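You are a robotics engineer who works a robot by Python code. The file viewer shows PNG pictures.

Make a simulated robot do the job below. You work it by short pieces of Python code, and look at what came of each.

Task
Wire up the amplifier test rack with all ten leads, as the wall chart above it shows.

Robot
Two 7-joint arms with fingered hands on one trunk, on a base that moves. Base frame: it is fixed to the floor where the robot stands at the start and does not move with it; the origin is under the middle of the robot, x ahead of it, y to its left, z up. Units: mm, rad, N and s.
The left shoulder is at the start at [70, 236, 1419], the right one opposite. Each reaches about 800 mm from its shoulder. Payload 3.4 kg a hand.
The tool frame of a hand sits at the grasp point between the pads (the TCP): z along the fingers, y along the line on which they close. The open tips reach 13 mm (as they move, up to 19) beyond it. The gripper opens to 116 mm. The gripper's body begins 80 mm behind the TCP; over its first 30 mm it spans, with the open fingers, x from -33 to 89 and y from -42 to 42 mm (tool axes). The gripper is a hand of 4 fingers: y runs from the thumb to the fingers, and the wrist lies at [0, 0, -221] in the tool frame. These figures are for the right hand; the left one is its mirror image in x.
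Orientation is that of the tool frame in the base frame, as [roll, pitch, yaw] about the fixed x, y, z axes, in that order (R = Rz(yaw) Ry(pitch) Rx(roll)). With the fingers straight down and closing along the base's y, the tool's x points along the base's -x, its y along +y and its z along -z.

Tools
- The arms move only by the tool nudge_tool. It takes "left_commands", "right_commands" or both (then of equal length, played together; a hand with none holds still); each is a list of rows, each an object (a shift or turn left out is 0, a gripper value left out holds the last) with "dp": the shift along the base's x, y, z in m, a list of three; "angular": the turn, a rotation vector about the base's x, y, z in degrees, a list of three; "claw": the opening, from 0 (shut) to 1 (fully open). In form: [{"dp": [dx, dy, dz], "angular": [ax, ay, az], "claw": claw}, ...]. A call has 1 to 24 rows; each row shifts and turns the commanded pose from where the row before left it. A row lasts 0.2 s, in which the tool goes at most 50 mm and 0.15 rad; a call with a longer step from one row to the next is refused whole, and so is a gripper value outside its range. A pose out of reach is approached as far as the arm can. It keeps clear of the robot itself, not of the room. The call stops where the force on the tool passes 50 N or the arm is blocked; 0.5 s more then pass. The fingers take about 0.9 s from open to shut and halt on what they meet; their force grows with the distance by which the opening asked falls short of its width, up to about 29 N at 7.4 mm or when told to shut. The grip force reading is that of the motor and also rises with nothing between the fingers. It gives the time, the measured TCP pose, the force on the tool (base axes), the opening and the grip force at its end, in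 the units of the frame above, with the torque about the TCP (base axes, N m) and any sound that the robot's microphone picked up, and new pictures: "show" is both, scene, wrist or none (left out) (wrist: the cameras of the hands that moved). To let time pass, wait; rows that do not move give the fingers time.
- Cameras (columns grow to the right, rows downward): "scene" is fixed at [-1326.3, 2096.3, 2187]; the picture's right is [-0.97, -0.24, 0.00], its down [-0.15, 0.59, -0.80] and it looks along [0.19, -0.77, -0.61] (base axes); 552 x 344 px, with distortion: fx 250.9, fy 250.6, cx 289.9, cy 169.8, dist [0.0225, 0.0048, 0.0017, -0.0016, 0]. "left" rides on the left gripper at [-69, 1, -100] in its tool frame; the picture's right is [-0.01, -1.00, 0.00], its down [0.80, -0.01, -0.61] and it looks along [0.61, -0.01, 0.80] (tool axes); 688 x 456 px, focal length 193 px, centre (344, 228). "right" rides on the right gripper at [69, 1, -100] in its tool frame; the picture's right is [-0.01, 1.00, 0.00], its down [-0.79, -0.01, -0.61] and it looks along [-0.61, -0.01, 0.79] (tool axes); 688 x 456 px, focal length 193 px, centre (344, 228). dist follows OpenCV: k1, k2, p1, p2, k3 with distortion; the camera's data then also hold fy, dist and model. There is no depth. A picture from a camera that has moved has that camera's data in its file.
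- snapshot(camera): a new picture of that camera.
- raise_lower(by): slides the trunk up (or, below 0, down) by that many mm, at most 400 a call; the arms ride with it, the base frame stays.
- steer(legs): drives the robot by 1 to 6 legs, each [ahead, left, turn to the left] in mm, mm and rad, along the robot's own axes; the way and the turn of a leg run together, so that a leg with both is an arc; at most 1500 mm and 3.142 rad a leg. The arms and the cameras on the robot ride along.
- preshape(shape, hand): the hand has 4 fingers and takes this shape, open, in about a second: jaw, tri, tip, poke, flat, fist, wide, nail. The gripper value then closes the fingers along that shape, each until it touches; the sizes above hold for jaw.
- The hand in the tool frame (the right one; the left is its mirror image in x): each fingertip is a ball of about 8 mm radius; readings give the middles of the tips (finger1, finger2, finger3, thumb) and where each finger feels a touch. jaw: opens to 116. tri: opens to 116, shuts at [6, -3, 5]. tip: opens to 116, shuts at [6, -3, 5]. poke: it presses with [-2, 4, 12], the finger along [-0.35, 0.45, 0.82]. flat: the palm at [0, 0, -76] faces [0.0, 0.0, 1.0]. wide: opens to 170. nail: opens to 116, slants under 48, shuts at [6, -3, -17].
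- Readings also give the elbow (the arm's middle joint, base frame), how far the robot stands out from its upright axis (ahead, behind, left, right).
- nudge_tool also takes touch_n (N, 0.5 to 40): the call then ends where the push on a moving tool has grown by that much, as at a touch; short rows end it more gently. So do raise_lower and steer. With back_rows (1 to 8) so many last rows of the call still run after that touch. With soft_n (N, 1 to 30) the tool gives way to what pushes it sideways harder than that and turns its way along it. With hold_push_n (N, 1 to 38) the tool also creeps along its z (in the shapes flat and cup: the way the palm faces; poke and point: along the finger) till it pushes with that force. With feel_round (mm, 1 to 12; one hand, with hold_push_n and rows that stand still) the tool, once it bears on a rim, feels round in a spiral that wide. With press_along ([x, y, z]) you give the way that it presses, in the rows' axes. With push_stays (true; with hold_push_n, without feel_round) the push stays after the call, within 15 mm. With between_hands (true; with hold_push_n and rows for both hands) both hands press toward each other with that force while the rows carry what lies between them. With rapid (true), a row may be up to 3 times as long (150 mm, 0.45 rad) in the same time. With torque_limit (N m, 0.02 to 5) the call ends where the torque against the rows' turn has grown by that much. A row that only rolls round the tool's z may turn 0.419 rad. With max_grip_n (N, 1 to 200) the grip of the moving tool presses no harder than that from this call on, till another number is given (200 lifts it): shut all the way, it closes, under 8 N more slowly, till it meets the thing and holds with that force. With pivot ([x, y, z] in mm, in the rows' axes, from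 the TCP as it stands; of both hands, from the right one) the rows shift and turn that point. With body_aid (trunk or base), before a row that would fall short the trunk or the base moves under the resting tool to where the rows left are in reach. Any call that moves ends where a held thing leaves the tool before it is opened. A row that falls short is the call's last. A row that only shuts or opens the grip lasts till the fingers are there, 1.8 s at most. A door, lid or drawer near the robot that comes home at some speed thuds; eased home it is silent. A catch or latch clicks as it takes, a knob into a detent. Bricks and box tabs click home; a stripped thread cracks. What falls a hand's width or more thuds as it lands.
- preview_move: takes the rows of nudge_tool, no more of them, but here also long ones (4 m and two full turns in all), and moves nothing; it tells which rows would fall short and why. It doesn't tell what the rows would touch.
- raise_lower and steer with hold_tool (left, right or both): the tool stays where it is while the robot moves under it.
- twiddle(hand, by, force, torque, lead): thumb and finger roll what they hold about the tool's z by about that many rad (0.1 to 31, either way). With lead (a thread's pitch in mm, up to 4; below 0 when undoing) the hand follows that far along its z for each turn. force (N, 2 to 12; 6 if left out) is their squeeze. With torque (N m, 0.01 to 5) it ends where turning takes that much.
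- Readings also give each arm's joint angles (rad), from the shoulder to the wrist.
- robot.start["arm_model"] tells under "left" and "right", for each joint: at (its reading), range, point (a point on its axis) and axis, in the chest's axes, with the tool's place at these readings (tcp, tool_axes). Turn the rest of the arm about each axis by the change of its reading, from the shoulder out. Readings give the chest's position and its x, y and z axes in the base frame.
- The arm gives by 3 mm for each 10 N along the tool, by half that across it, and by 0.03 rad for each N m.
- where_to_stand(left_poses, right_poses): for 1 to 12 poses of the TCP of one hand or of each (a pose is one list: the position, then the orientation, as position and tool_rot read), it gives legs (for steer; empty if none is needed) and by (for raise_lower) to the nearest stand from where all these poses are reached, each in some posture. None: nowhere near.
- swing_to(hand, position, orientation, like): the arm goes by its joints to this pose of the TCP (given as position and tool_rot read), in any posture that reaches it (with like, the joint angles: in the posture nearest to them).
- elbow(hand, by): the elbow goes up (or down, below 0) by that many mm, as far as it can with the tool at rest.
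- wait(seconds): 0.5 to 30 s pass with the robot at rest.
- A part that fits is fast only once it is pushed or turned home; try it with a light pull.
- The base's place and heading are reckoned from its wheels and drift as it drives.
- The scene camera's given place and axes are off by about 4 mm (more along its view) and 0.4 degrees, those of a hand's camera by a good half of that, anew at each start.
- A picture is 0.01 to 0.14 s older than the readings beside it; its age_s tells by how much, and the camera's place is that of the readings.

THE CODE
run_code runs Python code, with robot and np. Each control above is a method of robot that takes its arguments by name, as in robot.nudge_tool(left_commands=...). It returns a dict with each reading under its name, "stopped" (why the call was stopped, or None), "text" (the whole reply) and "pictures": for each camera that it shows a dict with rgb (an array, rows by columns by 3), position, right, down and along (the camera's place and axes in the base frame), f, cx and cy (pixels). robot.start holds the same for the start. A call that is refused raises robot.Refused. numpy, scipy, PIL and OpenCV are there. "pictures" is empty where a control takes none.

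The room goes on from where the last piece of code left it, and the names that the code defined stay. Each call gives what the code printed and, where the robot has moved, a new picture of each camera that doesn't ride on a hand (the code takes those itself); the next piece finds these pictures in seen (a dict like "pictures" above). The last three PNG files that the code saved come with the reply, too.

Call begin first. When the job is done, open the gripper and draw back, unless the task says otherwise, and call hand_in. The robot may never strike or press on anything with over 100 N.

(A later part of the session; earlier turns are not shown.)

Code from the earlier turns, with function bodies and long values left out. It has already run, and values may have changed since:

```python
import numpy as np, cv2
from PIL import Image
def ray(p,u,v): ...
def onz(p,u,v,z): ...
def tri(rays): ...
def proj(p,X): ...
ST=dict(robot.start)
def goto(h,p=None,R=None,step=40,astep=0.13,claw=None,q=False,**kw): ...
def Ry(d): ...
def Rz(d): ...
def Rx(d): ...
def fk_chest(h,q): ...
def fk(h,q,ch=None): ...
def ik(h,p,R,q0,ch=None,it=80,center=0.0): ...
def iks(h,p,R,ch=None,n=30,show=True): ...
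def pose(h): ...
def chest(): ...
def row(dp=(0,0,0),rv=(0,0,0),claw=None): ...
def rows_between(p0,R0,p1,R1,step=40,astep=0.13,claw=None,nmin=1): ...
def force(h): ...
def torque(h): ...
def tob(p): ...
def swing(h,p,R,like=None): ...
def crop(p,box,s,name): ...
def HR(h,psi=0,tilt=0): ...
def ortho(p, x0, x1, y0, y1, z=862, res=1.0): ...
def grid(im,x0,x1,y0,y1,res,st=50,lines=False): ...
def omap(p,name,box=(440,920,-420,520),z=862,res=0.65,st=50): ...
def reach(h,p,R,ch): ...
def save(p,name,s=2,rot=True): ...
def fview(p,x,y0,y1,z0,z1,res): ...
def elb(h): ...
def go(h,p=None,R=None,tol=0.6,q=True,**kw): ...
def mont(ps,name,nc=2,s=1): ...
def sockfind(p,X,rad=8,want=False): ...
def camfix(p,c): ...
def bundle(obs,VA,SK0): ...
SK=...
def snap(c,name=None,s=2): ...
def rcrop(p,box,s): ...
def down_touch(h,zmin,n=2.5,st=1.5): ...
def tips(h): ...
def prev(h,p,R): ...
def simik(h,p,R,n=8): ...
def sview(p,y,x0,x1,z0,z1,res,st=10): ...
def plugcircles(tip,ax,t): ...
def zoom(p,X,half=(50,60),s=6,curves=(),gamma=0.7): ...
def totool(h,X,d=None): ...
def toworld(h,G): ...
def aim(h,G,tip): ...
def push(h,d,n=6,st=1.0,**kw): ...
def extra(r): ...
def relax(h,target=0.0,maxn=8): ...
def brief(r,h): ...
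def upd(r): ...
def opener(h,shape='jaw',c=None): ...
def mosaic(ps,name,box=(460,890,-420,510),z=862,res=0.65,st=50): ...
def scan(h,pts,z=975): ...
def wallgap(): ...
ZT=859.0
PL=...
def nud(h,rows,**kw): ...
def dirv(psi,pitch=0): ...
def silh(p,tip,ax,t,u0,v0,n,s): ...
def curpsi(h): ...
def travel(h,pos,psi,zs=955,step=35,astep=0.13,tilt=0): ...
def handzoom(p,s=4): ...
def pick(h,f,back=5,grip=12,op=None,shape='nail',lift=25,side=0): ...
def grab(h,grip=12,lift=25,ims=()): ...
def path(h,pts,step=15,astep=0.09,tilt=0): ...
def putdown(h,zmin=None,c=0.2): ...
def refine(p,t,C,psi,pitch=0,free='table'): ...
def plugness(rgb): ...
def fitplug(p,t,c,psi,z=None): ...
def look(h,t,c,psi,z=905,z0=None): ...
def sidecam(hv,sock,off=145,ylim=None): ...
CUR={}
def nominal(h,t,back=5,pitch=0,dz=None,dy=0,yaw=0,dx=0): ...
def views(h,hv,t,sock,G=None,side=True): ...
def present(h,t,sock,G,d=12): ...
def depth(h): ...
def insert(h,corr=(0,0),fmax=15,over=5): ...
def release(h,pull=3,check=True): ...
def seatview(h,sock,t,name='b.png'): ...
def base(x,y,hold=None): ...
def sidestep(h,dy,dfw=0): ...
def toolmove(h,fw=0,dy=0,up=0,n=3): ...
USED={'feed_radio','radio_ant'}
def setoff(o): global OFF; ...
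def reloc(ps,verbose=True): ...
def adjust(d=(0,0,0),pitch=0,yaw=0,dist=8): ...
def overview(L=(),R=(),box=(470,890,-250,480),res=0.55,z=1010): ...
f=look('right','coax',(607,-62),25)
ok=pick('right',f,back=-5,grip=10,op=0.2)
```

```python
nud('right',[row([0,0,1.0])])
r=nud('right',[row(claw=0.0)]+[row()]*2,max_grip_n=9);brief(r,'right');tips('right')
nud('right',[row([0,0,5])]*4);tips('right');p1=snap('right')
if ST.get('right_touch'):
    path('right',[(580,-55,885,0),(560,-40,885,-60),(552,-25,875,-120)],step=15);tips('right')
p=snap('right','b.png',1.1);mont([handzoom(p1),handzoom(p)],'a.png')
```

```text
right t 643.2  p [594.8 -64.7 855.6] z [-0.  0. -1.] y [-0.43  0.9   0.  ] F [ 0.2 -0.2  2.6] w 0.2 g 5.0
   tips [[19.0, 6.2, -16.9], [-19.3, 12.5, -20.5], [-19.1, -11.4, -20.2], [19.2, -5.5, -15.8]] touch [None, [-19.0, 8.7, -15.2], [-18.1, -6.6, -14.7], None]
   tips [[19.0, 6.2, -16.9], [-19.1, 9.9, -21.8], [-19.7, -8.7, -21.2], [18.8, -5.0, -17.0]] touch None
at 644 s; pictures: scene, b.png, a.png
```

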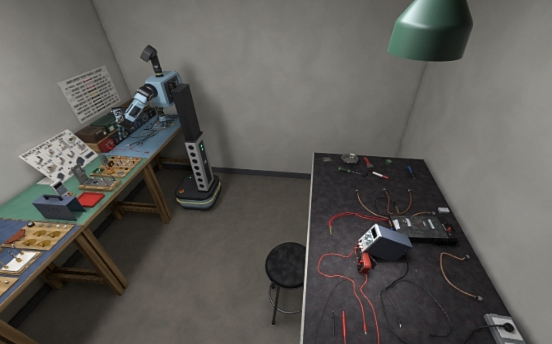

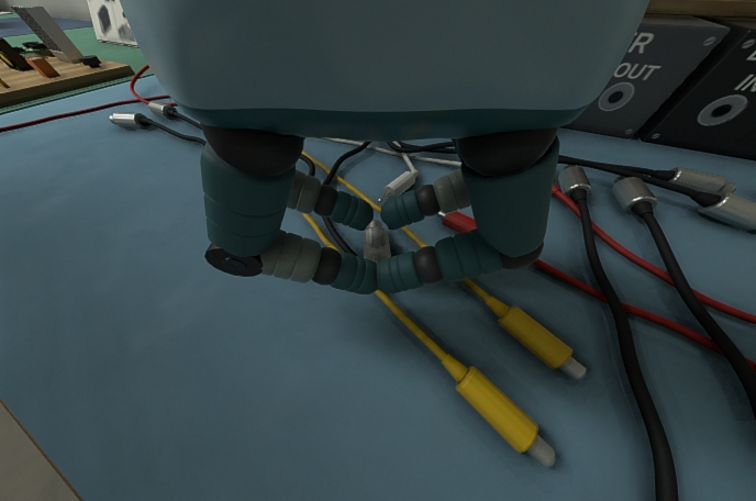

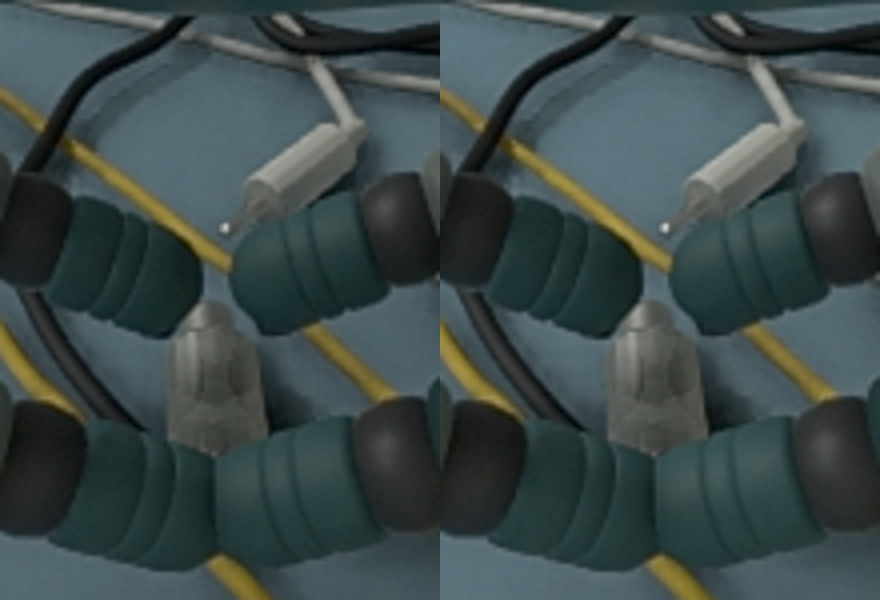

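```python
f=look('right','coax',(607,-60),26)
ok=pick('right',f,back=-8.5,grip=9,op=0.18,side=-1.5);print(ok)
if ok:
    path('right',[(580,-55,885,0),(560,-40,885,-60),(552,-25,875,-120)],step=15);tips('right')
    p=snap('right','b.png',1.1)
```

```text
coarse [609.94 -57.93 867.4 ] 29.3
plug [606.52 -59.59 867.4 ] 28.6 score 0.54
right t 653.5 STOP:stopped in row 10 (right hand): the force on the tool changed by as much as was asked p [596.7 -65.8 853.9] z [-0.  0. -1.] y [-0.47  0.88  0.  ] F [-0.4  0.9  2.5] w 21.3 g 0.0
right t 654.5  p [596.6 -65.5 853.9] z [ 0.    0.01 -1.  ] y [-0.47  0.88  0.  ] F [-0.3  0.   3. ] w 21.2 g 0.0
   touch None
right t 656.9  p [597.  -65.9 852.4] z [ 0.  0. -1.] y [-0.47  0.88  0.  ] F [-1.7 -0.4  3.6] w 2.0 g 9.3
   tips [[18.9, 5.6, -17.9], [-19.0, 12.9, -17.9], [-19.1, -12.3, -18.5], [19.3, -5.0, -18.5]] touch [[14.2, 2.6, -17.0], [-18.8, 7.9, -18.0], [-18.3, -7.6, -18.0], [13.8, -2.2, -17.4]]
right t 658.4  p [596.9 -63.9 875.6] z [ 0.  0. -1.] y [-0.47  0.88  0.  ] F [ 0.6  0.8 -1.4] w 1.3 g 6.9
   tips [[18.9, 5.6, -17.9], [-19.0, 12.9, -17.9], [-19.8, -13.5, -17.7], [19.3, -5.0, -18.5]] touch [[15.0, 1.8, -17.3], [-19.8, 7.7, -17.5], [-18.6, -7.8, -18.2], [15.1, -0.9, -17.5]]
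True
right t 667.8  p [554.3 -25.9 876.2] z [-0.  0. -1.] y [ 0.87 -0.49 -0.  ] F [ 0.3  0.7 -0.2] w 1.6 g 6.4
   tips [[18.9, 5.6, -17.9], [-19.0, 12.9, -17.9], [-19.8, -13.5, -17.7], [19.3, -5.0, -18.5]] touch [None, [-18.2, 8.6, -18.7], [-19.2, -8.5, -17.4], None]
at 668 s; pictures: scene, a.png, b.png
```

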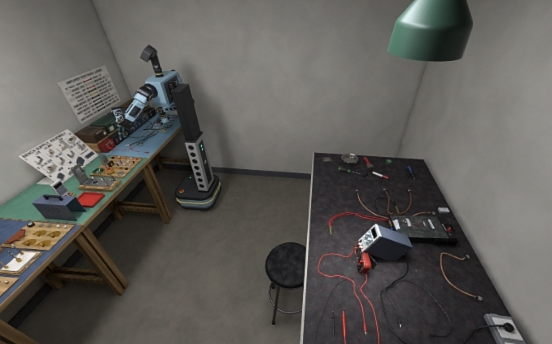

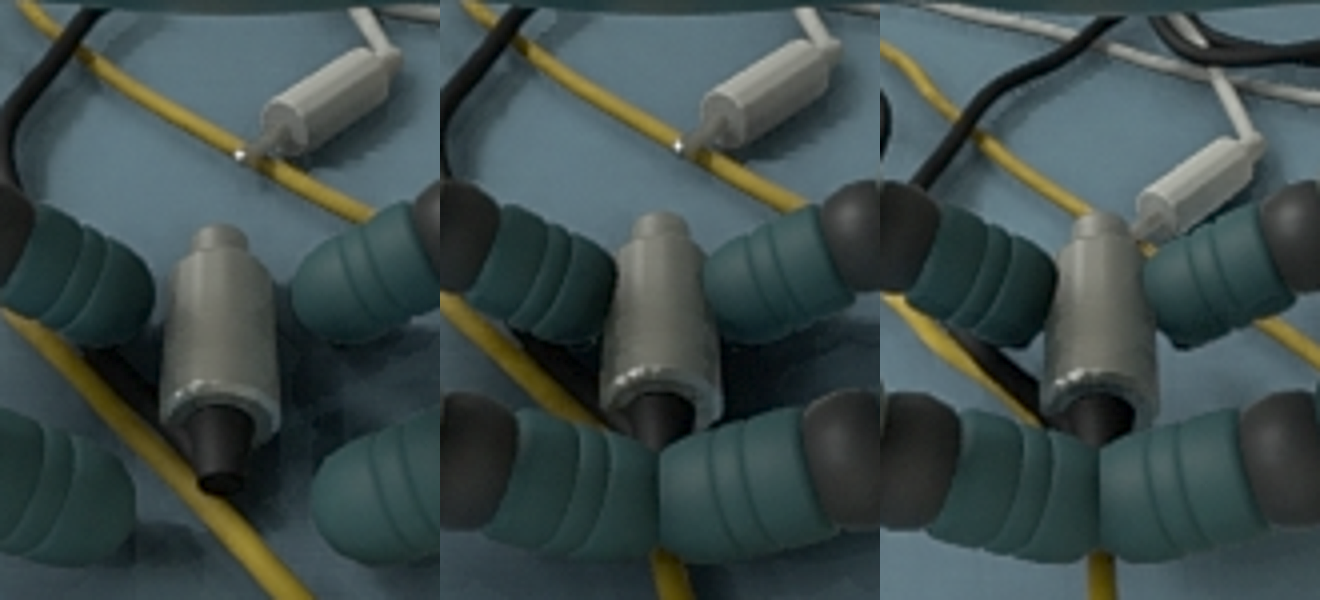

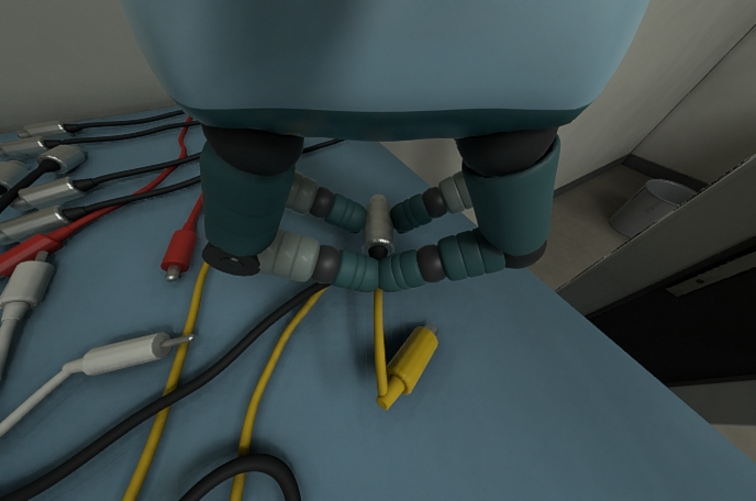

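```python
go('right',[552,-25,860],tol=3,step=8)
r=nud('right',[row(claw=0.085),row(),row()]);brief(r,'right');tips('right')
nud('right',[row([0,0,5])]*5);tips('right')
p=snap('right','b.png',1.1)
```

```text
right t 670.5  p [551.1 -25.6 859.8] z [-0.  0. -1.] y [ 0.87 -0.49 -0.  ] F [ 1.  -0.5  0.1] w 10.2 g 0.1
   tips [[19.6, 14.0, -17.2], [-19.6, 13.7, -17.5], [-18.7, -13.7, -15.8], [19.1, -12.7, -16.2]] touch [None, [-18.4, 8.8, -16.3], [-19.5, -7.9, -17.3], None]
   tips [[18.8, 12.6, -17.1], [-18.7, 12.6, -17.2], [-19.9, -13.9, -17.6], [19.1, -12.7, -16.2]] touch [None, [-17.8, 8.2, -17.5], [-18.4, -7.8, -16.5], None]
at 672 s; pictures: scene, b.png
```

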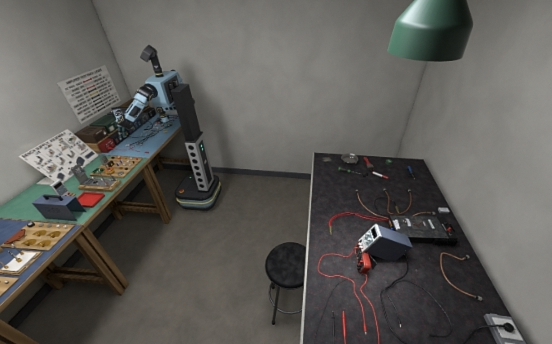

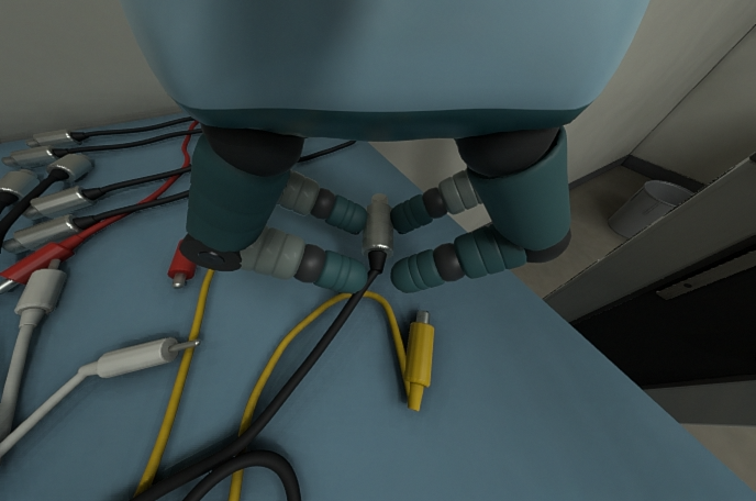

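```python
r=nud('right',[row(claw=0.0)]+[row()]*2,max_grip_n=9)
path('right',[(545,-70,875,-140),(540,-85,862,-150)],step=12);tips('right')
putdown('right',zmin=852,c=0.22)
f=look('right','coax',pose('right')[0][:2]+dirv(-150)[:2]*10,-150)
Image.fromarray(f['im']).save('a.png');save(f['p'],'b.png',1.1)
```

```text
right t 675.4  p [539.7 -86.4 862.2] z [-0.  0. -1.] y [ 0.49 -0.87 -0.  ] F [-0.1  0.1 -0.3] w 3.5 g 9.0
   tips [[19.1, 6.6, -20.4], [-18.7, 13.7, -17.9], [-18.8, -13.4, -17.4], [18.6, -6.0, -19.3]] touch [None, [-17.4, 7.5, -18.3], [-19.3, -7.5, -17.7], None]
right t 677.1 STOP:stopped in row 6 (right hand): the force on the tool changed by as much as was asked p [540.4 -85.9 856. ] z [-0.  0. -1.] y [ 0.49 -0.87 -0.  ] F [-1.2 -0.6  1.9] w 3.5 g 8.3
right t 680.2  p [538.1 -86.5 919.9] z [-0.  0. -1.] y [ 0.49 -0.87 -0.  ] F [-0.7 -0.5  0.1] w 25.1 g 0.1
  coarse [526.44 -95.36 867.4 ] -145.8
plug [528.88 -93.69 867.4 ] -145.6 score 0.52
at 682 s; pictures: scene, a.png, b.png
```

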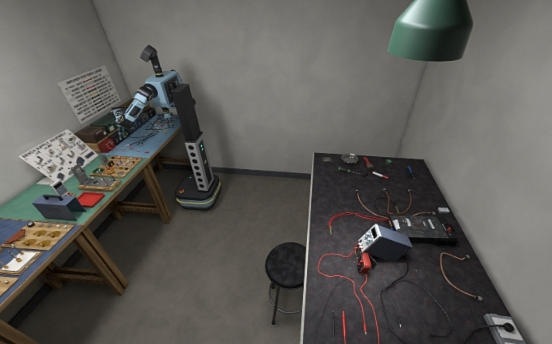

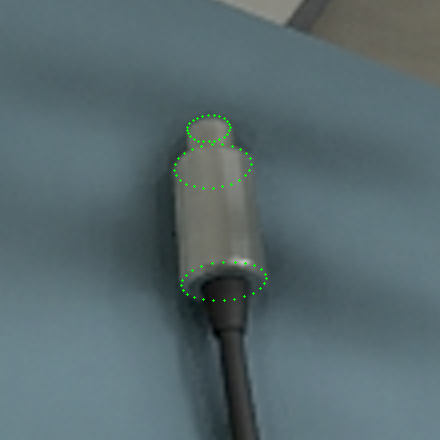

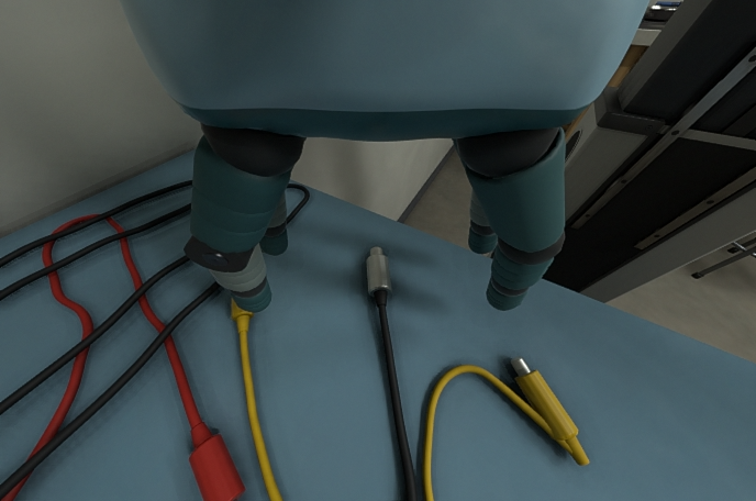

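```python
ok=pick('right',f,back=4,grip=14,op=0.22);print(ok)
if ok:
    path('right',[(560,-70,930,-140),(620,-50,1000,-100)],step=20)
    base(350,130,hold='both')
    path('right',[(700,-10,1010,-60),(765,0,960,-30),(785,-58,902,0)],step=20);tips('right')
    p=snap('right','b.png',1.1)
```

```text
right t 689.4 STOP:stopped in row 10 (right hand): the force on the tool changed by as much as was asked p [548.2 -79.3 851.3] z [ 0.01  0.   -1.  ] y [ 0.57 -0.82  0.  ] F [ 0.5 -0.1  1.4] w 26.4 g 0.0
right t 690.5  p [548.3 -79.6 851.5] z [ 0.  0. -1.] y [ 0.56 -0.83  0.  ] F [0.9 0.8 2.9] w 26.3 g 0.0
   touch [[17.2, 19.0, -8.6], None, [-19.9, -18.7, -8.1], None]
right t 691.6  p [548.1 -80.  850.6] z [ 0.01  0.   -1.  ] y [ 0.57 -0.82  0.  ] F [-1.2  1.4  8.4] w 3.8 g 8.2
   tips [[19.2, 8.9, -16.0], [-19.5, 15.3, -16.5], [-19.4, -14.6, -17.2], [19.1, -8.4, -15.6]] touch [[15.9, 6.0, -7.4], [-17.6, 8.3, -17.3], None, [17.1, -4.9, -7.3]]
right t 693.3  p [549.5 -80.9 874.5] z [ 0.  0. -1.] y [ 0.57 -0.82 -0.  ] F [-0.1  0.3  0. ] w 4.0 g 14.1
   tips [[19.1, 8.3, -17.8], [-18.9, 14.0, -18.0], [-19.5, -13.0, -18.9], [19.5, -7.1, -17.5]] touch [None, [-18.2, 7.7, -17.2], [-18.8, -7.7, -17.3], None]
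True
right t 696.6  p [ 618.2  -49.3 1001. ] z [-0. -0. -1.] y [ 0.99 -0.17 -0.  ] F [-0.6  0.2 -0.1] w 4.0 g 14.4
base [349.2 134.4   0. ] None L [ 718.  333. 1012.] R [ 618.  -49. 1001.]
right t 705.7  p [784.1 -59.  900.8] z [-0.  0. -1.] y [-0.  1.  0.] F [-0.1 -0.2 -0.1] w 3.6 g 14.4
   tips [[19.1, 8.3, -17.8], [-18.9, 14.0, -18.0], [-19.5, -13.0, -18.9], [18.8, -6.8, -17.2]] touch [None, [-18.0, 7.7, -18.3], [-19.2, -7.0, -18.1], None]
at 706 s; pictures: scene, a.png, b.png
```

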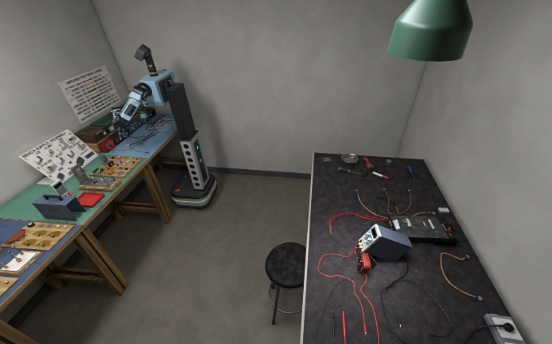

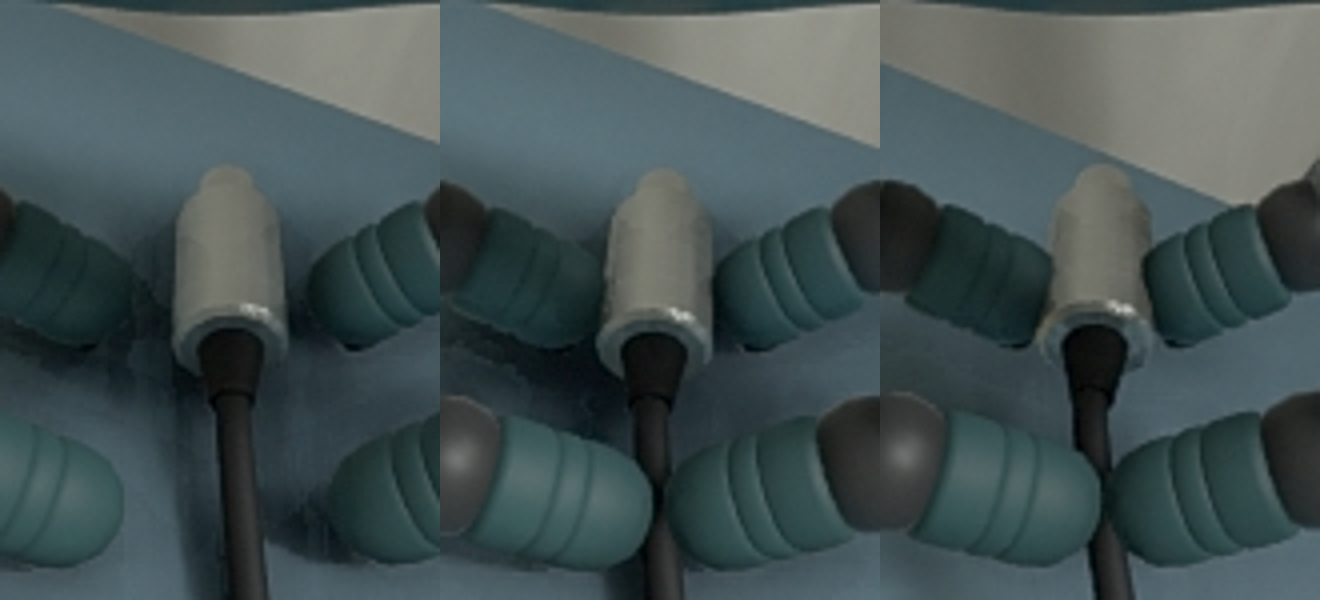

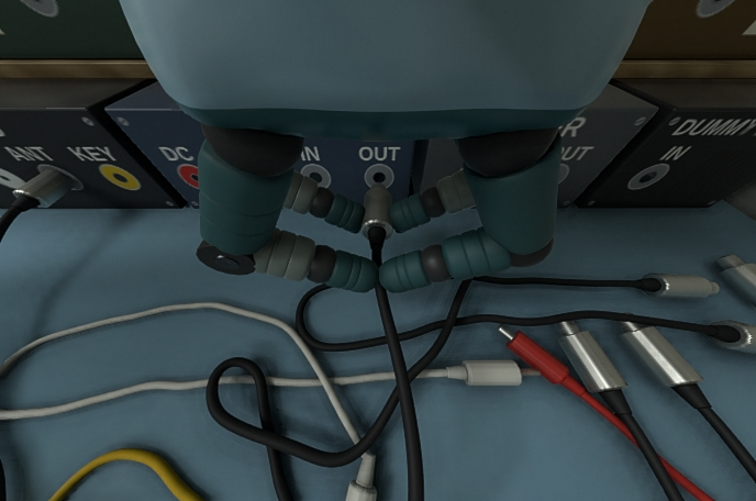

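```python
def prep(h,t,sock,G,ylim=None,rel=True,side=True,off=150):
    hv='left' if h=='right' else 'right';s=1 if hv=='left' else -1;X=SK[sock];ps=[snap(h)]
    if side:
        if rel:
            y=X[1]+s*210
            if ylim is not None: y=max(y,ylim+80) if s>0 else min(y,ylim-80)
            up=X[2]>950
            if ST[hv+'_shape']!='jaw' or ST[hv+'_width']<100: upd(robot.preshape(shape='jaw',hand=hv))
            pos=[850 if up else 795,y,1040 if up else 950]
            travel(hv,pos,-s*25,tilt=10);go(hv,pos,HR(hv,-s*25,10),tol=5);ps.append(snap(hv))
        sidecam(hv,sock,off=off,ylim=ylim);ps.append(snap(hv))
    if rel: reloc(ps)
    present(h,t,sock,G);views(h,hv,t,sock,side=side)
prep('right','coax','amp_out',nominal('right','coax',back=4),ylim=20)
```

```text
left t 712.2  p [792.6  91.3 927.2] z [ 0.09 -0.64 -0.76] y [-0.99 -0.14  0.  ] F [-0.3 -0.5 -0.6] w 115.8 g 0.0
   q [0.642, 0.38, -1.288, 1.292, 1.295, -0.681, -2.405] elbow [ 582.  443. 1212.]
reloc 11 ['radio_key', 'amp_out', 'feed_amp', 'radio_dc', 'radio_key', 'amp_dc', 'amp_key', 'radio_key', 'amp_key', 'amp_in', 'swr_ant'] off [-0.6 -1.9 -4.5] rms px 0.62
right t 714.8  p [818.3 -60.1 879.7] z [ 0.01  0.   -1.  ] y [-0.  1.  0.] F [-0.7  0.1  0.2] w 3.6 g 14.2
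tip-socket [-10.   -0.6   0.6] axis [1.   0.   0.01]
at 715 s; pictures: scene, a.png
```

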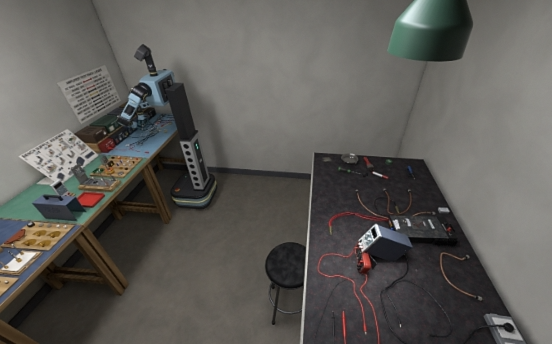

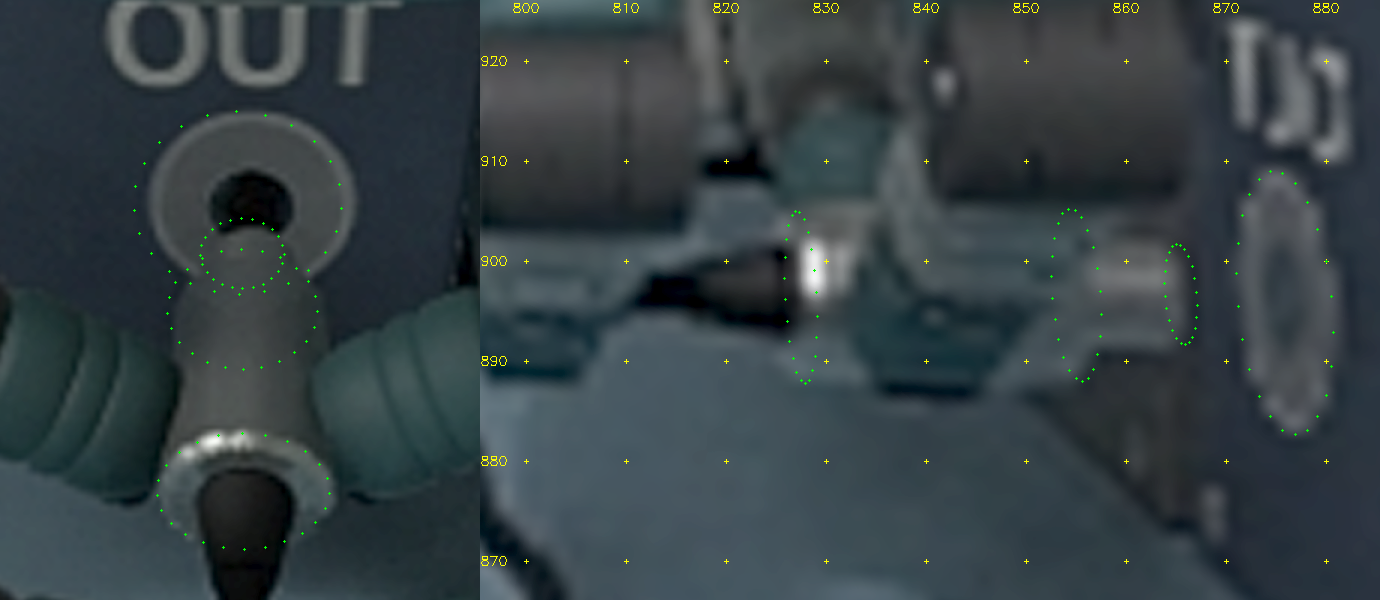

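```python
def finish(h,corr=(0,0),**kw):
    hv='left' if h=='right' else 'right'
    ok=insert(h,corr,**kw);print('SNAP' if ok else 'no snap')
    if ok: release(h);USED.add(CUR['sock'])
    else: views(h,hv,CUR['t'],CUR['sock'])
    return ok
def relax(h,target=0.0,maxn=8):
    for i in range(maxn):
        f=force(h)[0]
        if abs(f-target)<1.3: break
        nud(h,[row([np.clip((f-target)/2.6,-4,4),0,0]),row(),row(),row()])
    if target: print('   pull',force(h)[0].round(1))
if finish('right',(0,-0.4)):
    goto('left',[760,200,1000],HR('left',-40,20),q=True);travel('left',[780,330,1010],0,zs=1010)
    M=overview(L=[(810,260),(700,260),(700,400)],R=[(815,-40),(790,-180),(710,-110),(700,30),(635,0)],box=(500,890,-300,470))
```

```text
d [-2.8 -1.3 -0.1] F [ 0.5 -1.2  0.1]
  d [-0.7  0.1  1.5] F [0.1 0.2 0. ] g 13.8 
  d [ 1.3 -1.3 -1. ] F [0.1 0.1 0.7] g 13.9 
  d [ 1.6 -1.3  1.1] F [-0.5  1.3  0.1] g 14.1 
  d [ 3.5 -1.4  0.2] F [-1.9  0.5 -0.3] g 14.1 
  d [ 6.  -0.8  0.3] F [-3.7  0.2 -0.6] g 14.4 
  d [ 7.  -1.9  0.3] F [-6.  -0.2 -0.1] g 14.2 
  d [ 7.8 -0.4 -0.2] F [-8.8 -0.8  1.1] g 14.0 
  d [ 8.4 -2.2 -0.7] F [-10.9   0.1   0. ] g 13.9 
   >>> heard snap at 726.0
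  d [12.  -1.3 -0.6] F [-8.1 -0.6 -0.5] g 13.7 
  d [12.5 -1.5 -0.5] F [-9.1  1.6 -0.7]
SNAP
   pull 1.8
   pull moved -0.1
at 756 s; pictures: scene, b.png, a.png
```

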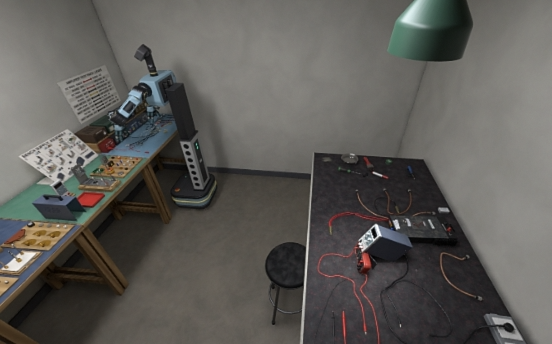

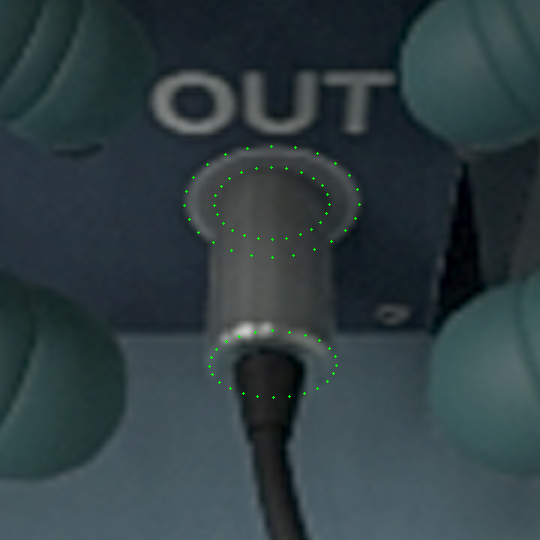

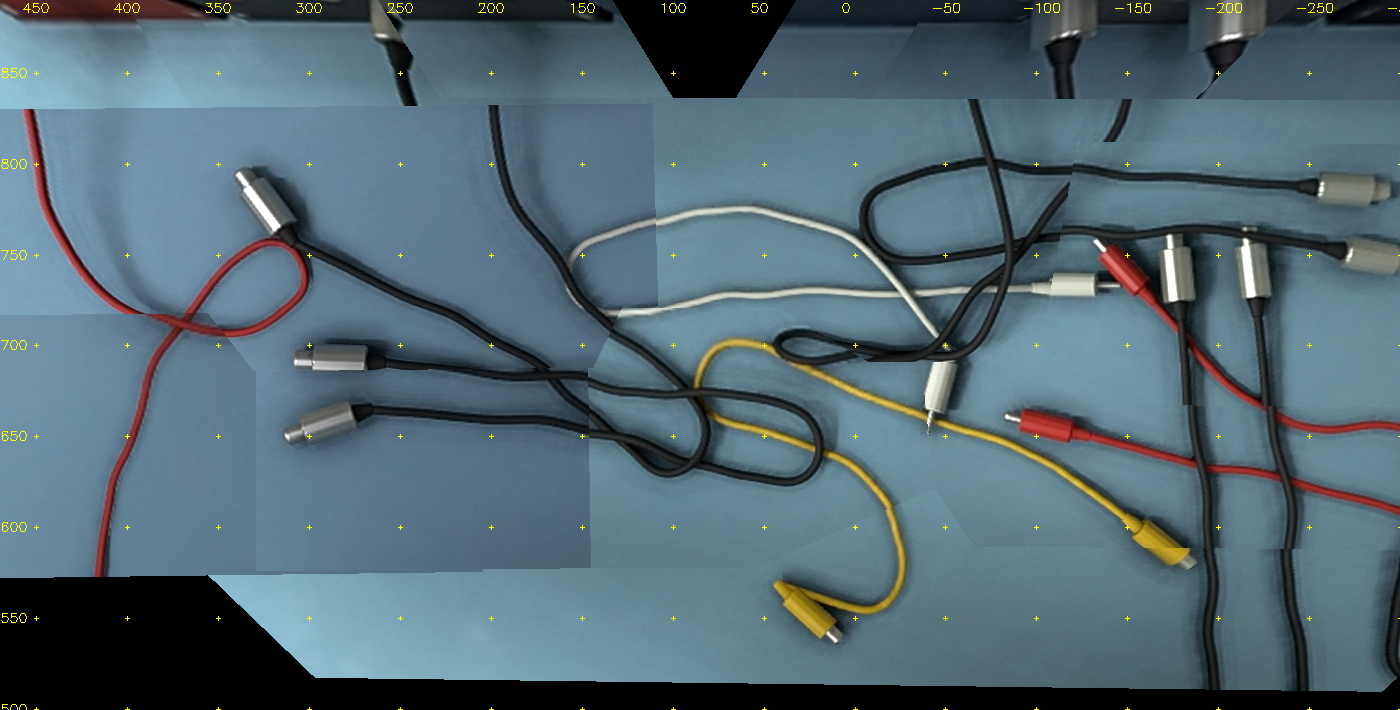

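```python
go('left',[650,540,1030],HR('left'),tol=8)
go('right',[690,60,990],HR('right'),tol=8)
base(270,130,hold='both');base(260,250,hold='both')
f=look('right','coax',(692,283),90);print(ST['right_joint angles'])
Image.fromarray(f['im']).save('a.png');save(f['p'],'b.png',1.1)
```

```text
base [268.1 131.2   0. ] None L [ 651.  540. 1029.] R [693.  61. 988.]
base [263.2 244.2   0. ] None L [ 652.  539. 1028.] R [693.  61. 988.]
  coarse [692.27 284.65 867.4 ] 88.2
plug [692.15 280.8  867.4 ] 88.0 score 0.49
[0.656, -0.014, -1.185, 1.037, 0.609, -1.372, -2.183]
at 772 s; pictures: scene, a.png, b.png
```

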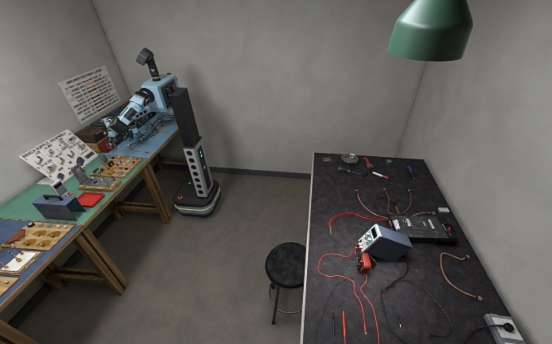

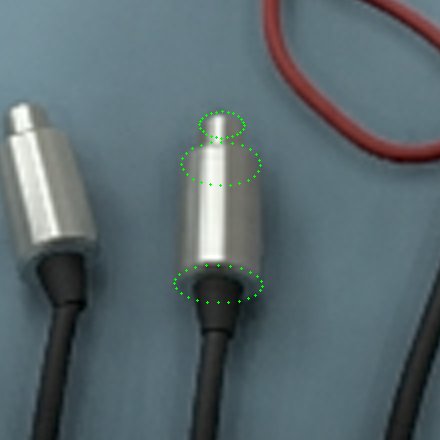

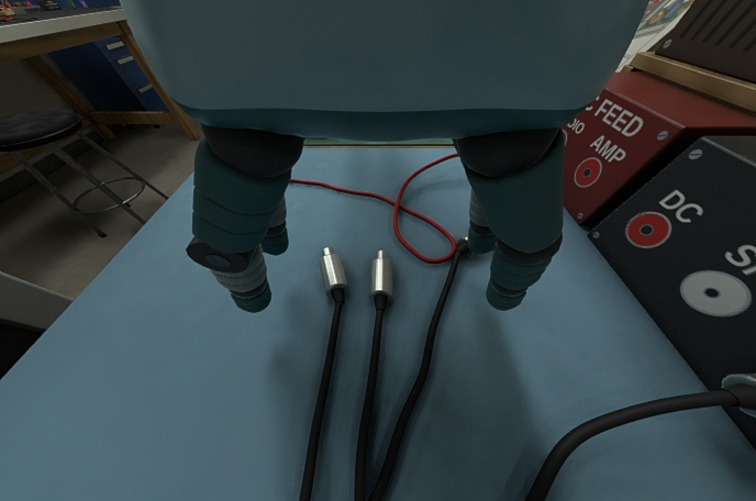

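```python
def grab(h,grip=12,lift=25,ims=()):
    r=nud(h,[row(claw=0.0)]+[row()]*2,max_grip_n=grip,hold_push_n=4)
    r=nud(h,[row([0,0,lift/5])]*5);brief(r,h);tips(h)
    p3=snap(h)
    mont([handzoom(x,3) for x in list(ims)+[p3]],'a.png',len(ims)+1)
    return ST.get(h+'_touch') is not None
def pick(h,f,back=4,grip=14,op=None,lift=25,side=0,spread=0,maxh=2.5):
    t=f['t'];m=PL[t];psi=f['psi'];ax=dirv(psi)
    P=f['c']-ax*(back+19)+dirv(psi+90)*side
    op=(2*m['r']+8)/116 if op is None else op
    if ST[h+'_shape']!='nail': upd(robot.preshape(shape='nail',hand=h))
    zc=ZT-7.8
    nud(h,[row(claw=op)])
    go(h,[P[0],P[1],zc+22],HR(h,psi),tol=1.0,step=15)
    r=nud(h,[row([0,0,-2.5])]*10,touch_n=2.5);z1=pose(h)[0][2]
    for i in range(2):
        if spread and pose(h)[0][2]>zc+2:
            nud(h,[row([0,0,0.5]),row(claw=op+spread/2),row(claw=op+spread),row(),row(claw=op),row(),row()])
            k=int((pose(h)[0][2]-zc)/1.5)+2
            r=nud(h,[row([0,0,-1.5])]*k,touch_n=2.5)
    r=nud(h,[row()]*4,hold_push_n=4);print('   first touch z',z1.round(1),'now',pose(h)[0][2].round(1),'mat',zc,ST.get(h+'_touch'))
    p1=snap(h)
    if pose(h)[0][2]>zc+maxh:
        print('NOT ON THE MAT');mont([handzoom(p1,3)],'a.png',1);return False
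    return grab(h,grip,lift,[p1])
print(pick('right',f,op=0.19,side=-1.5,spread=0.22))
```

```text
first touch z 859.1 now 852.7 mat 851.2 [None, [-18.1, 42.4, -24.3], [-16.5, -17.4, -8.0], [15.1, -17.0, -8.6]]
right t 788.3  p [692.8 257.5 875.3] z [-0.  0. -1.] y [-1.    0.04  0.  ] F [-0.5  0.3 -0.8] w 4.0 g 14.4
   tips [[18.7, 9.1, -17.7], [-19.4, 13.0, -17.3], [-19.1, -13.3, -19.1], [18.7, -8.2, -18.0]] touch [None, [-17.7, 8.1, -18.6], [-18.2, -7.6, -19.0], None]
True
at 788 s; pictures: scene, a.png
```

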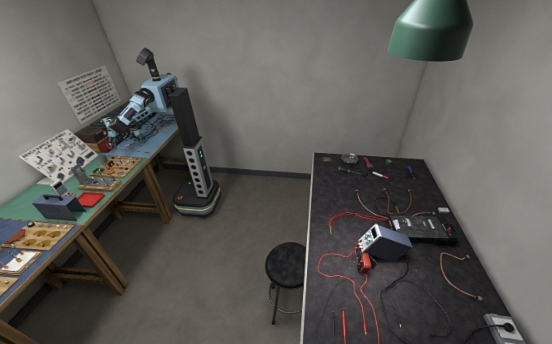

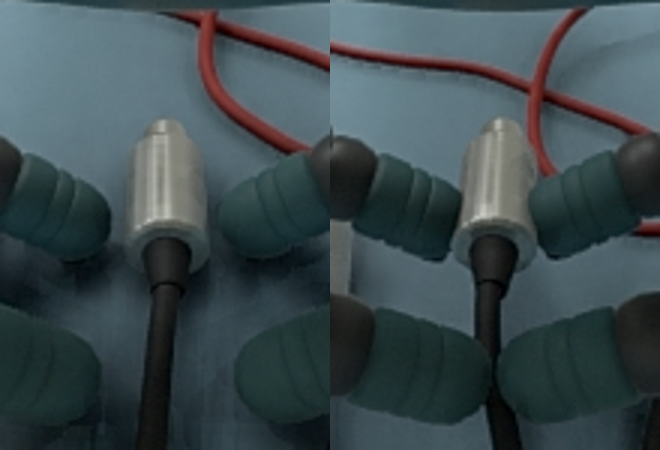

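```python
path('right',[(700,215,930,80),(715,130,975,55)],step=20)
base(260,130,hold='both');base(350,130,hold='both')
path('right',[(760,50,960,25),(785,-4,902,0)],step=20);tips('right')
p=snap('right','b.png',1.1)
prep('right','coax','amp_in',nominal('right','coax',back=4),ylim=20)
```

```text
right t 791.0  p [712.8 129.  975.8] z [ 0. -0. -1.] y [-0.82  0.57 -0.  ] F [ 0.6  0.  -0.9] w 4.0 g 13.7
base [262.6 133.    0. ] None L [ 650.  541. 1028.] R [714. 133. 975.]
base [348.8 130.9   0. ] None L [ 652.  542. 1027.] R [715. 132. 975.]
right t 801.6  p [784.5  -3.9 902. ] z [-0.  0. -1.] y [-0.  1.  0.] F [ 0.7 -0.4  0.2] w 3.9 g 13.8
   tips [[18.7, 9.1, -17.7], [-19.4, 13.0, -17.3], [-19.1, -13.3, -19.1], [19.3, -6.8, -17.9]] touch [None, [-18.1, 7.5, -19.0], [-19.0, -7.3, -18.1], None]
left t 808.9  p [789.8 145.1 927.5] z [ 0.09 -0.64 -0.76] y [-0.99 -0.14  0.  ] F [-0.1 -0.7  0.7] w 115.8 g 0.0
   q [0.562, 0.518, -1.171, 1.381, 1.342, -0.737, -2.52] elbow [ 561.  477. 1213.]
reloc 9 ['filt_out', 'feed_amp', 'radio_spk', 'radio_key', 'amp_dc', 'spk', 'amp_dc', 'amp_key', 'swr_tx'] off [-0.8 -3.5 -3.8] rms px 1.33
right t 811.9  p [816.1  -6.8 880.1] z [ 0.01  0.   -1.  ] y [0. 1. 0.] F [ 0.3  0.1 -0.6] w 3.9 g 14.0
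tip-socket [-12.4   0.5   0.9] axis [ 1.   -0.    0.01]
at 812 s; pictures: scene, b.png, a.png
```

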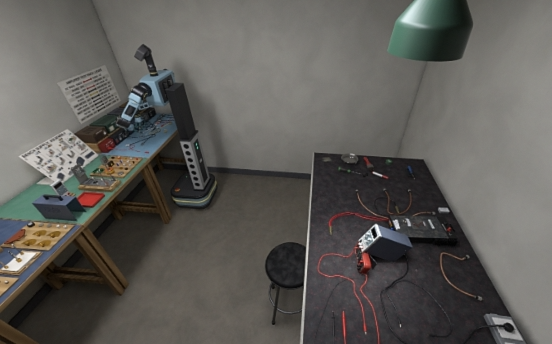

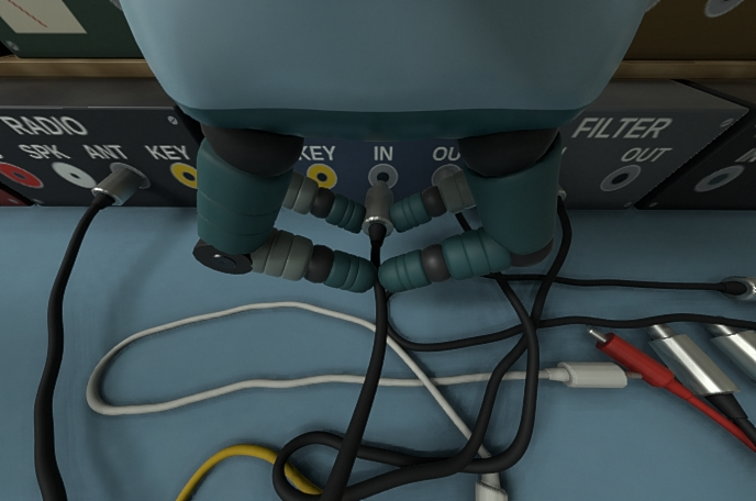

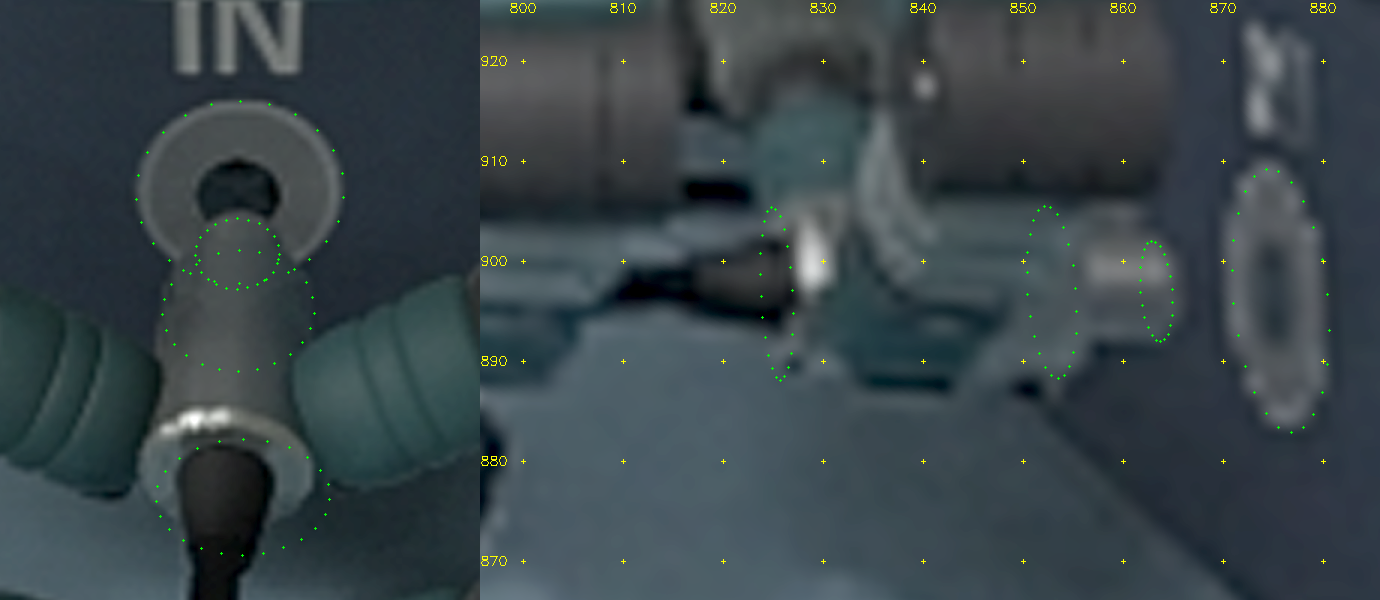

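```python
adjust((1.3,0,0),pitch=-1.5,yaw=-2.5)
d=depth('right');print(d)
finish('right',(-d[1]*0.5,-d[2]*0.5))
```

```text
right t 813.7  p [819.5 -10.9 877.1] z [ 0.03  0.   -1.  ] y [-0.04  1.    0.  ] F [ 1.1 -1.  -0.3] w 3.9 g 14.2
[-8.11 -1.54 -1.  ]
  d [-3.3 -0.   0.6] F [ 0.6  0.3 -0.5]
  d [-1.5  0.5 -0.7] F [ 1.1  0.8 -0.4] g 14.2 
  d [ 1.7  0.8 -0. ] F [-0.2  0.3 -0.6] g 14.2 
  d [ 2.9  0.1 -0.2] F [-2.9  0.7  0. ] g 14.4 
  d [ 5.   0.5 -0.4] F [-3.9  0.2 -0.1] g 13.8 
  d [ 5.5  0.8 -0.3] F [-5.1  0.2 -0.1] g 13.3 
  d [5.7 0.  0.9] F [-8.7  0.1 -0.1] g 14.4 
  d [ 7.8  0.5 -1.2] F [-10.8   0.5   0.8] g 13.9 
   >>> heard snap at 823.5
  d [10.3  0.3  0.5] F [-7.5  0.7  0.7] g 13.9 
  d [11.   0.2  0.4] F [-9.3  0.4  1.3]
SNAP
   pull 3.6
   pull moved -0.3
at 832 s; pictures: scene, b.png
```

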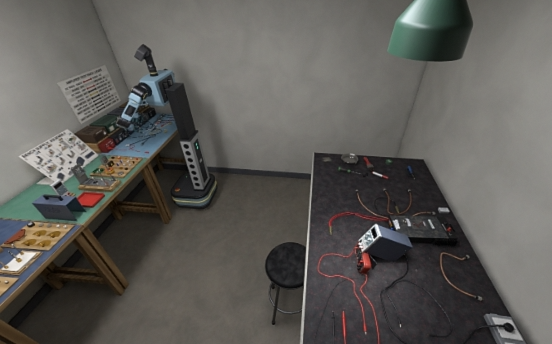

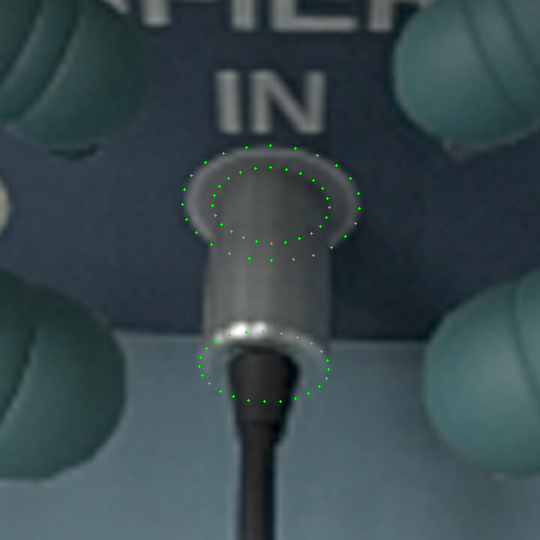

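```python
goto('left',[750,230,1000],HR('left',-40,20),q=True);travel('left',[780,330,1010],0,zs=1010)
M=overview(L=[(790,280),(690,260),(640,380)],R=[(780,40),(690,40),(635,-10)],box=(500,870,-220,470),res=0.55)
```

```text
at 846 s; pictures: scene, a.png
```

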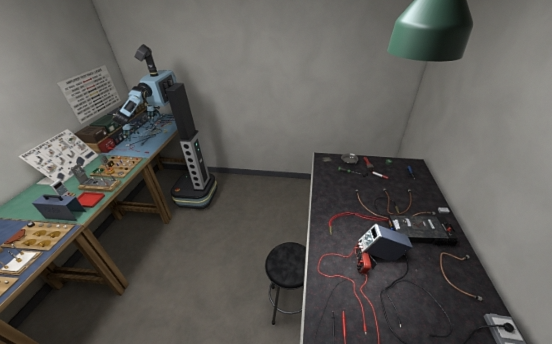

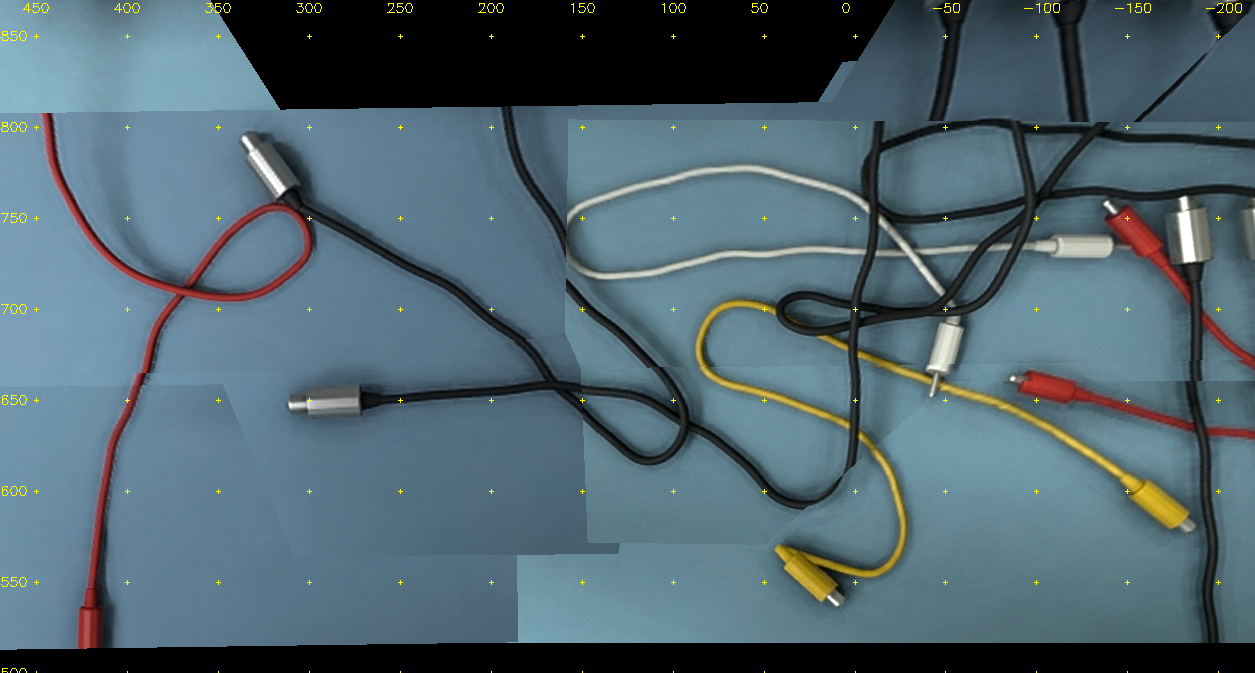

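```python
def putdown(h,zmin=None,c=0.22):
    zc=ZT-7.8
    p,R=pose(h);zmin=zc+1.5 if zmin is None else zmin
    if p[2]>zc+22: goto(h,[p[0],p[1],zc+16],R,step=15,q=True)
    p,R=pose(h);k=max(1,int(np.ceil((p[2]-zmin)/2)))
    r=nud(h,[row([0,0,-(p[2]-zmin)/k])]*k,touch_n=2.5);print('   put down at',pose(h)[0].round(1))
    r=nud(h,[row(claw=c*0.7),row(claw=c),row()])
    r=nud(h,[row([0,0,8])]*3+[row([0,0,20])]*2)
travel('right',[720,-60,1000],0)
f=look('left','coax',(648,287),92);ims=[f['im']]
if f['score']>0.4 and pick('left',f,back=1):
    path('left',[(600,260,880,105),(548,245,866,120)],step=15);putdown('left')
    f=look('left','coax',(777,323),35);ims.append(f['im'])
    if f['score']>0.4 and pick('left',f,back=0):
        path('left',[(740,305,900,55),(670,305,895,80),(612,310,866,100)],step=15);putdown('left')
mont(ims,'b.png')
nud('left',[row(claw=1.0)]);travel('left',[680,260,1000],0)
p=snap('left','c.png',1.2)
```

```text
coarse [650.24 290.68 867.4 ] 92.1
plug [650.49 286.26 867.4 ] 92.8 score 0.5
   first touch z 852.0 now 851.5 mat 851.2 [None, None, None, [-19.5, -18.8, -8.2]]
left t 862.2  p [655.2 265.7 873.7] z [-0.  0. -1.] y [ 1.    0.05 -0.  ] F [ 0.1 -0.8 -1.2] w 4.5 g 14.0
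   tips [[-19.3, 9.1, -18.3], [19.3, 12.6, -18.8], [19.0, -11.7, -17.8], [-17.9, -8.9, -17.6]] touch [None, [18.9, 8.9, -19.5], [19.5, -7.4, -17.7], None]
left t 864.4  p [546.1 244.9 867.8] z [ 0.  0. -1.] y [0.86 0.5  0.  ] F [ 0.  -0.6 -0.3] w 4.5 g 14.4
   put down at [546.8 244.3 852.8]
  coarse [777.41 323.07 867.4 ] 36.7
plug [774.51 320.72 867.4 ] 36.5 score 0.53
   first touch z 851.0 now 850.7 mat 851.2 [[-18.4, 19.5, -7.6], [20.2, 19.0, -8.0], [19.8, -19.4, -7.8], [-22.7, -19.1, -8.2]]
left t 886.6  p [757.9 309.  875. ] z [-0.01  0.   -1.  ] y [ 0.6  -0.8  -0.01] F [0.6 0.3 0.6] w 3.5 g 14.6
   tips [[-19.0, 8.9, -17.3], [18.9, 12.8, -17.8], [18.9, -14.1, -18.1], [-19.8, -6.3, -17.1]] touch [None, [19.3, 7.1, -17.4], [18.3, -8.5, -18.0], None]
left t 889.9  p [613.3 308.4 865.9] z [-0.  0. -1.] y [ 0.99  0.17 -0.  ] F [ 0.2 -0.7  0.4] w 3.5 g 13.9
   put down at [613.1 309.  853.1]
at 900 s; pictures: scene, a.png, b.png, c.png
```

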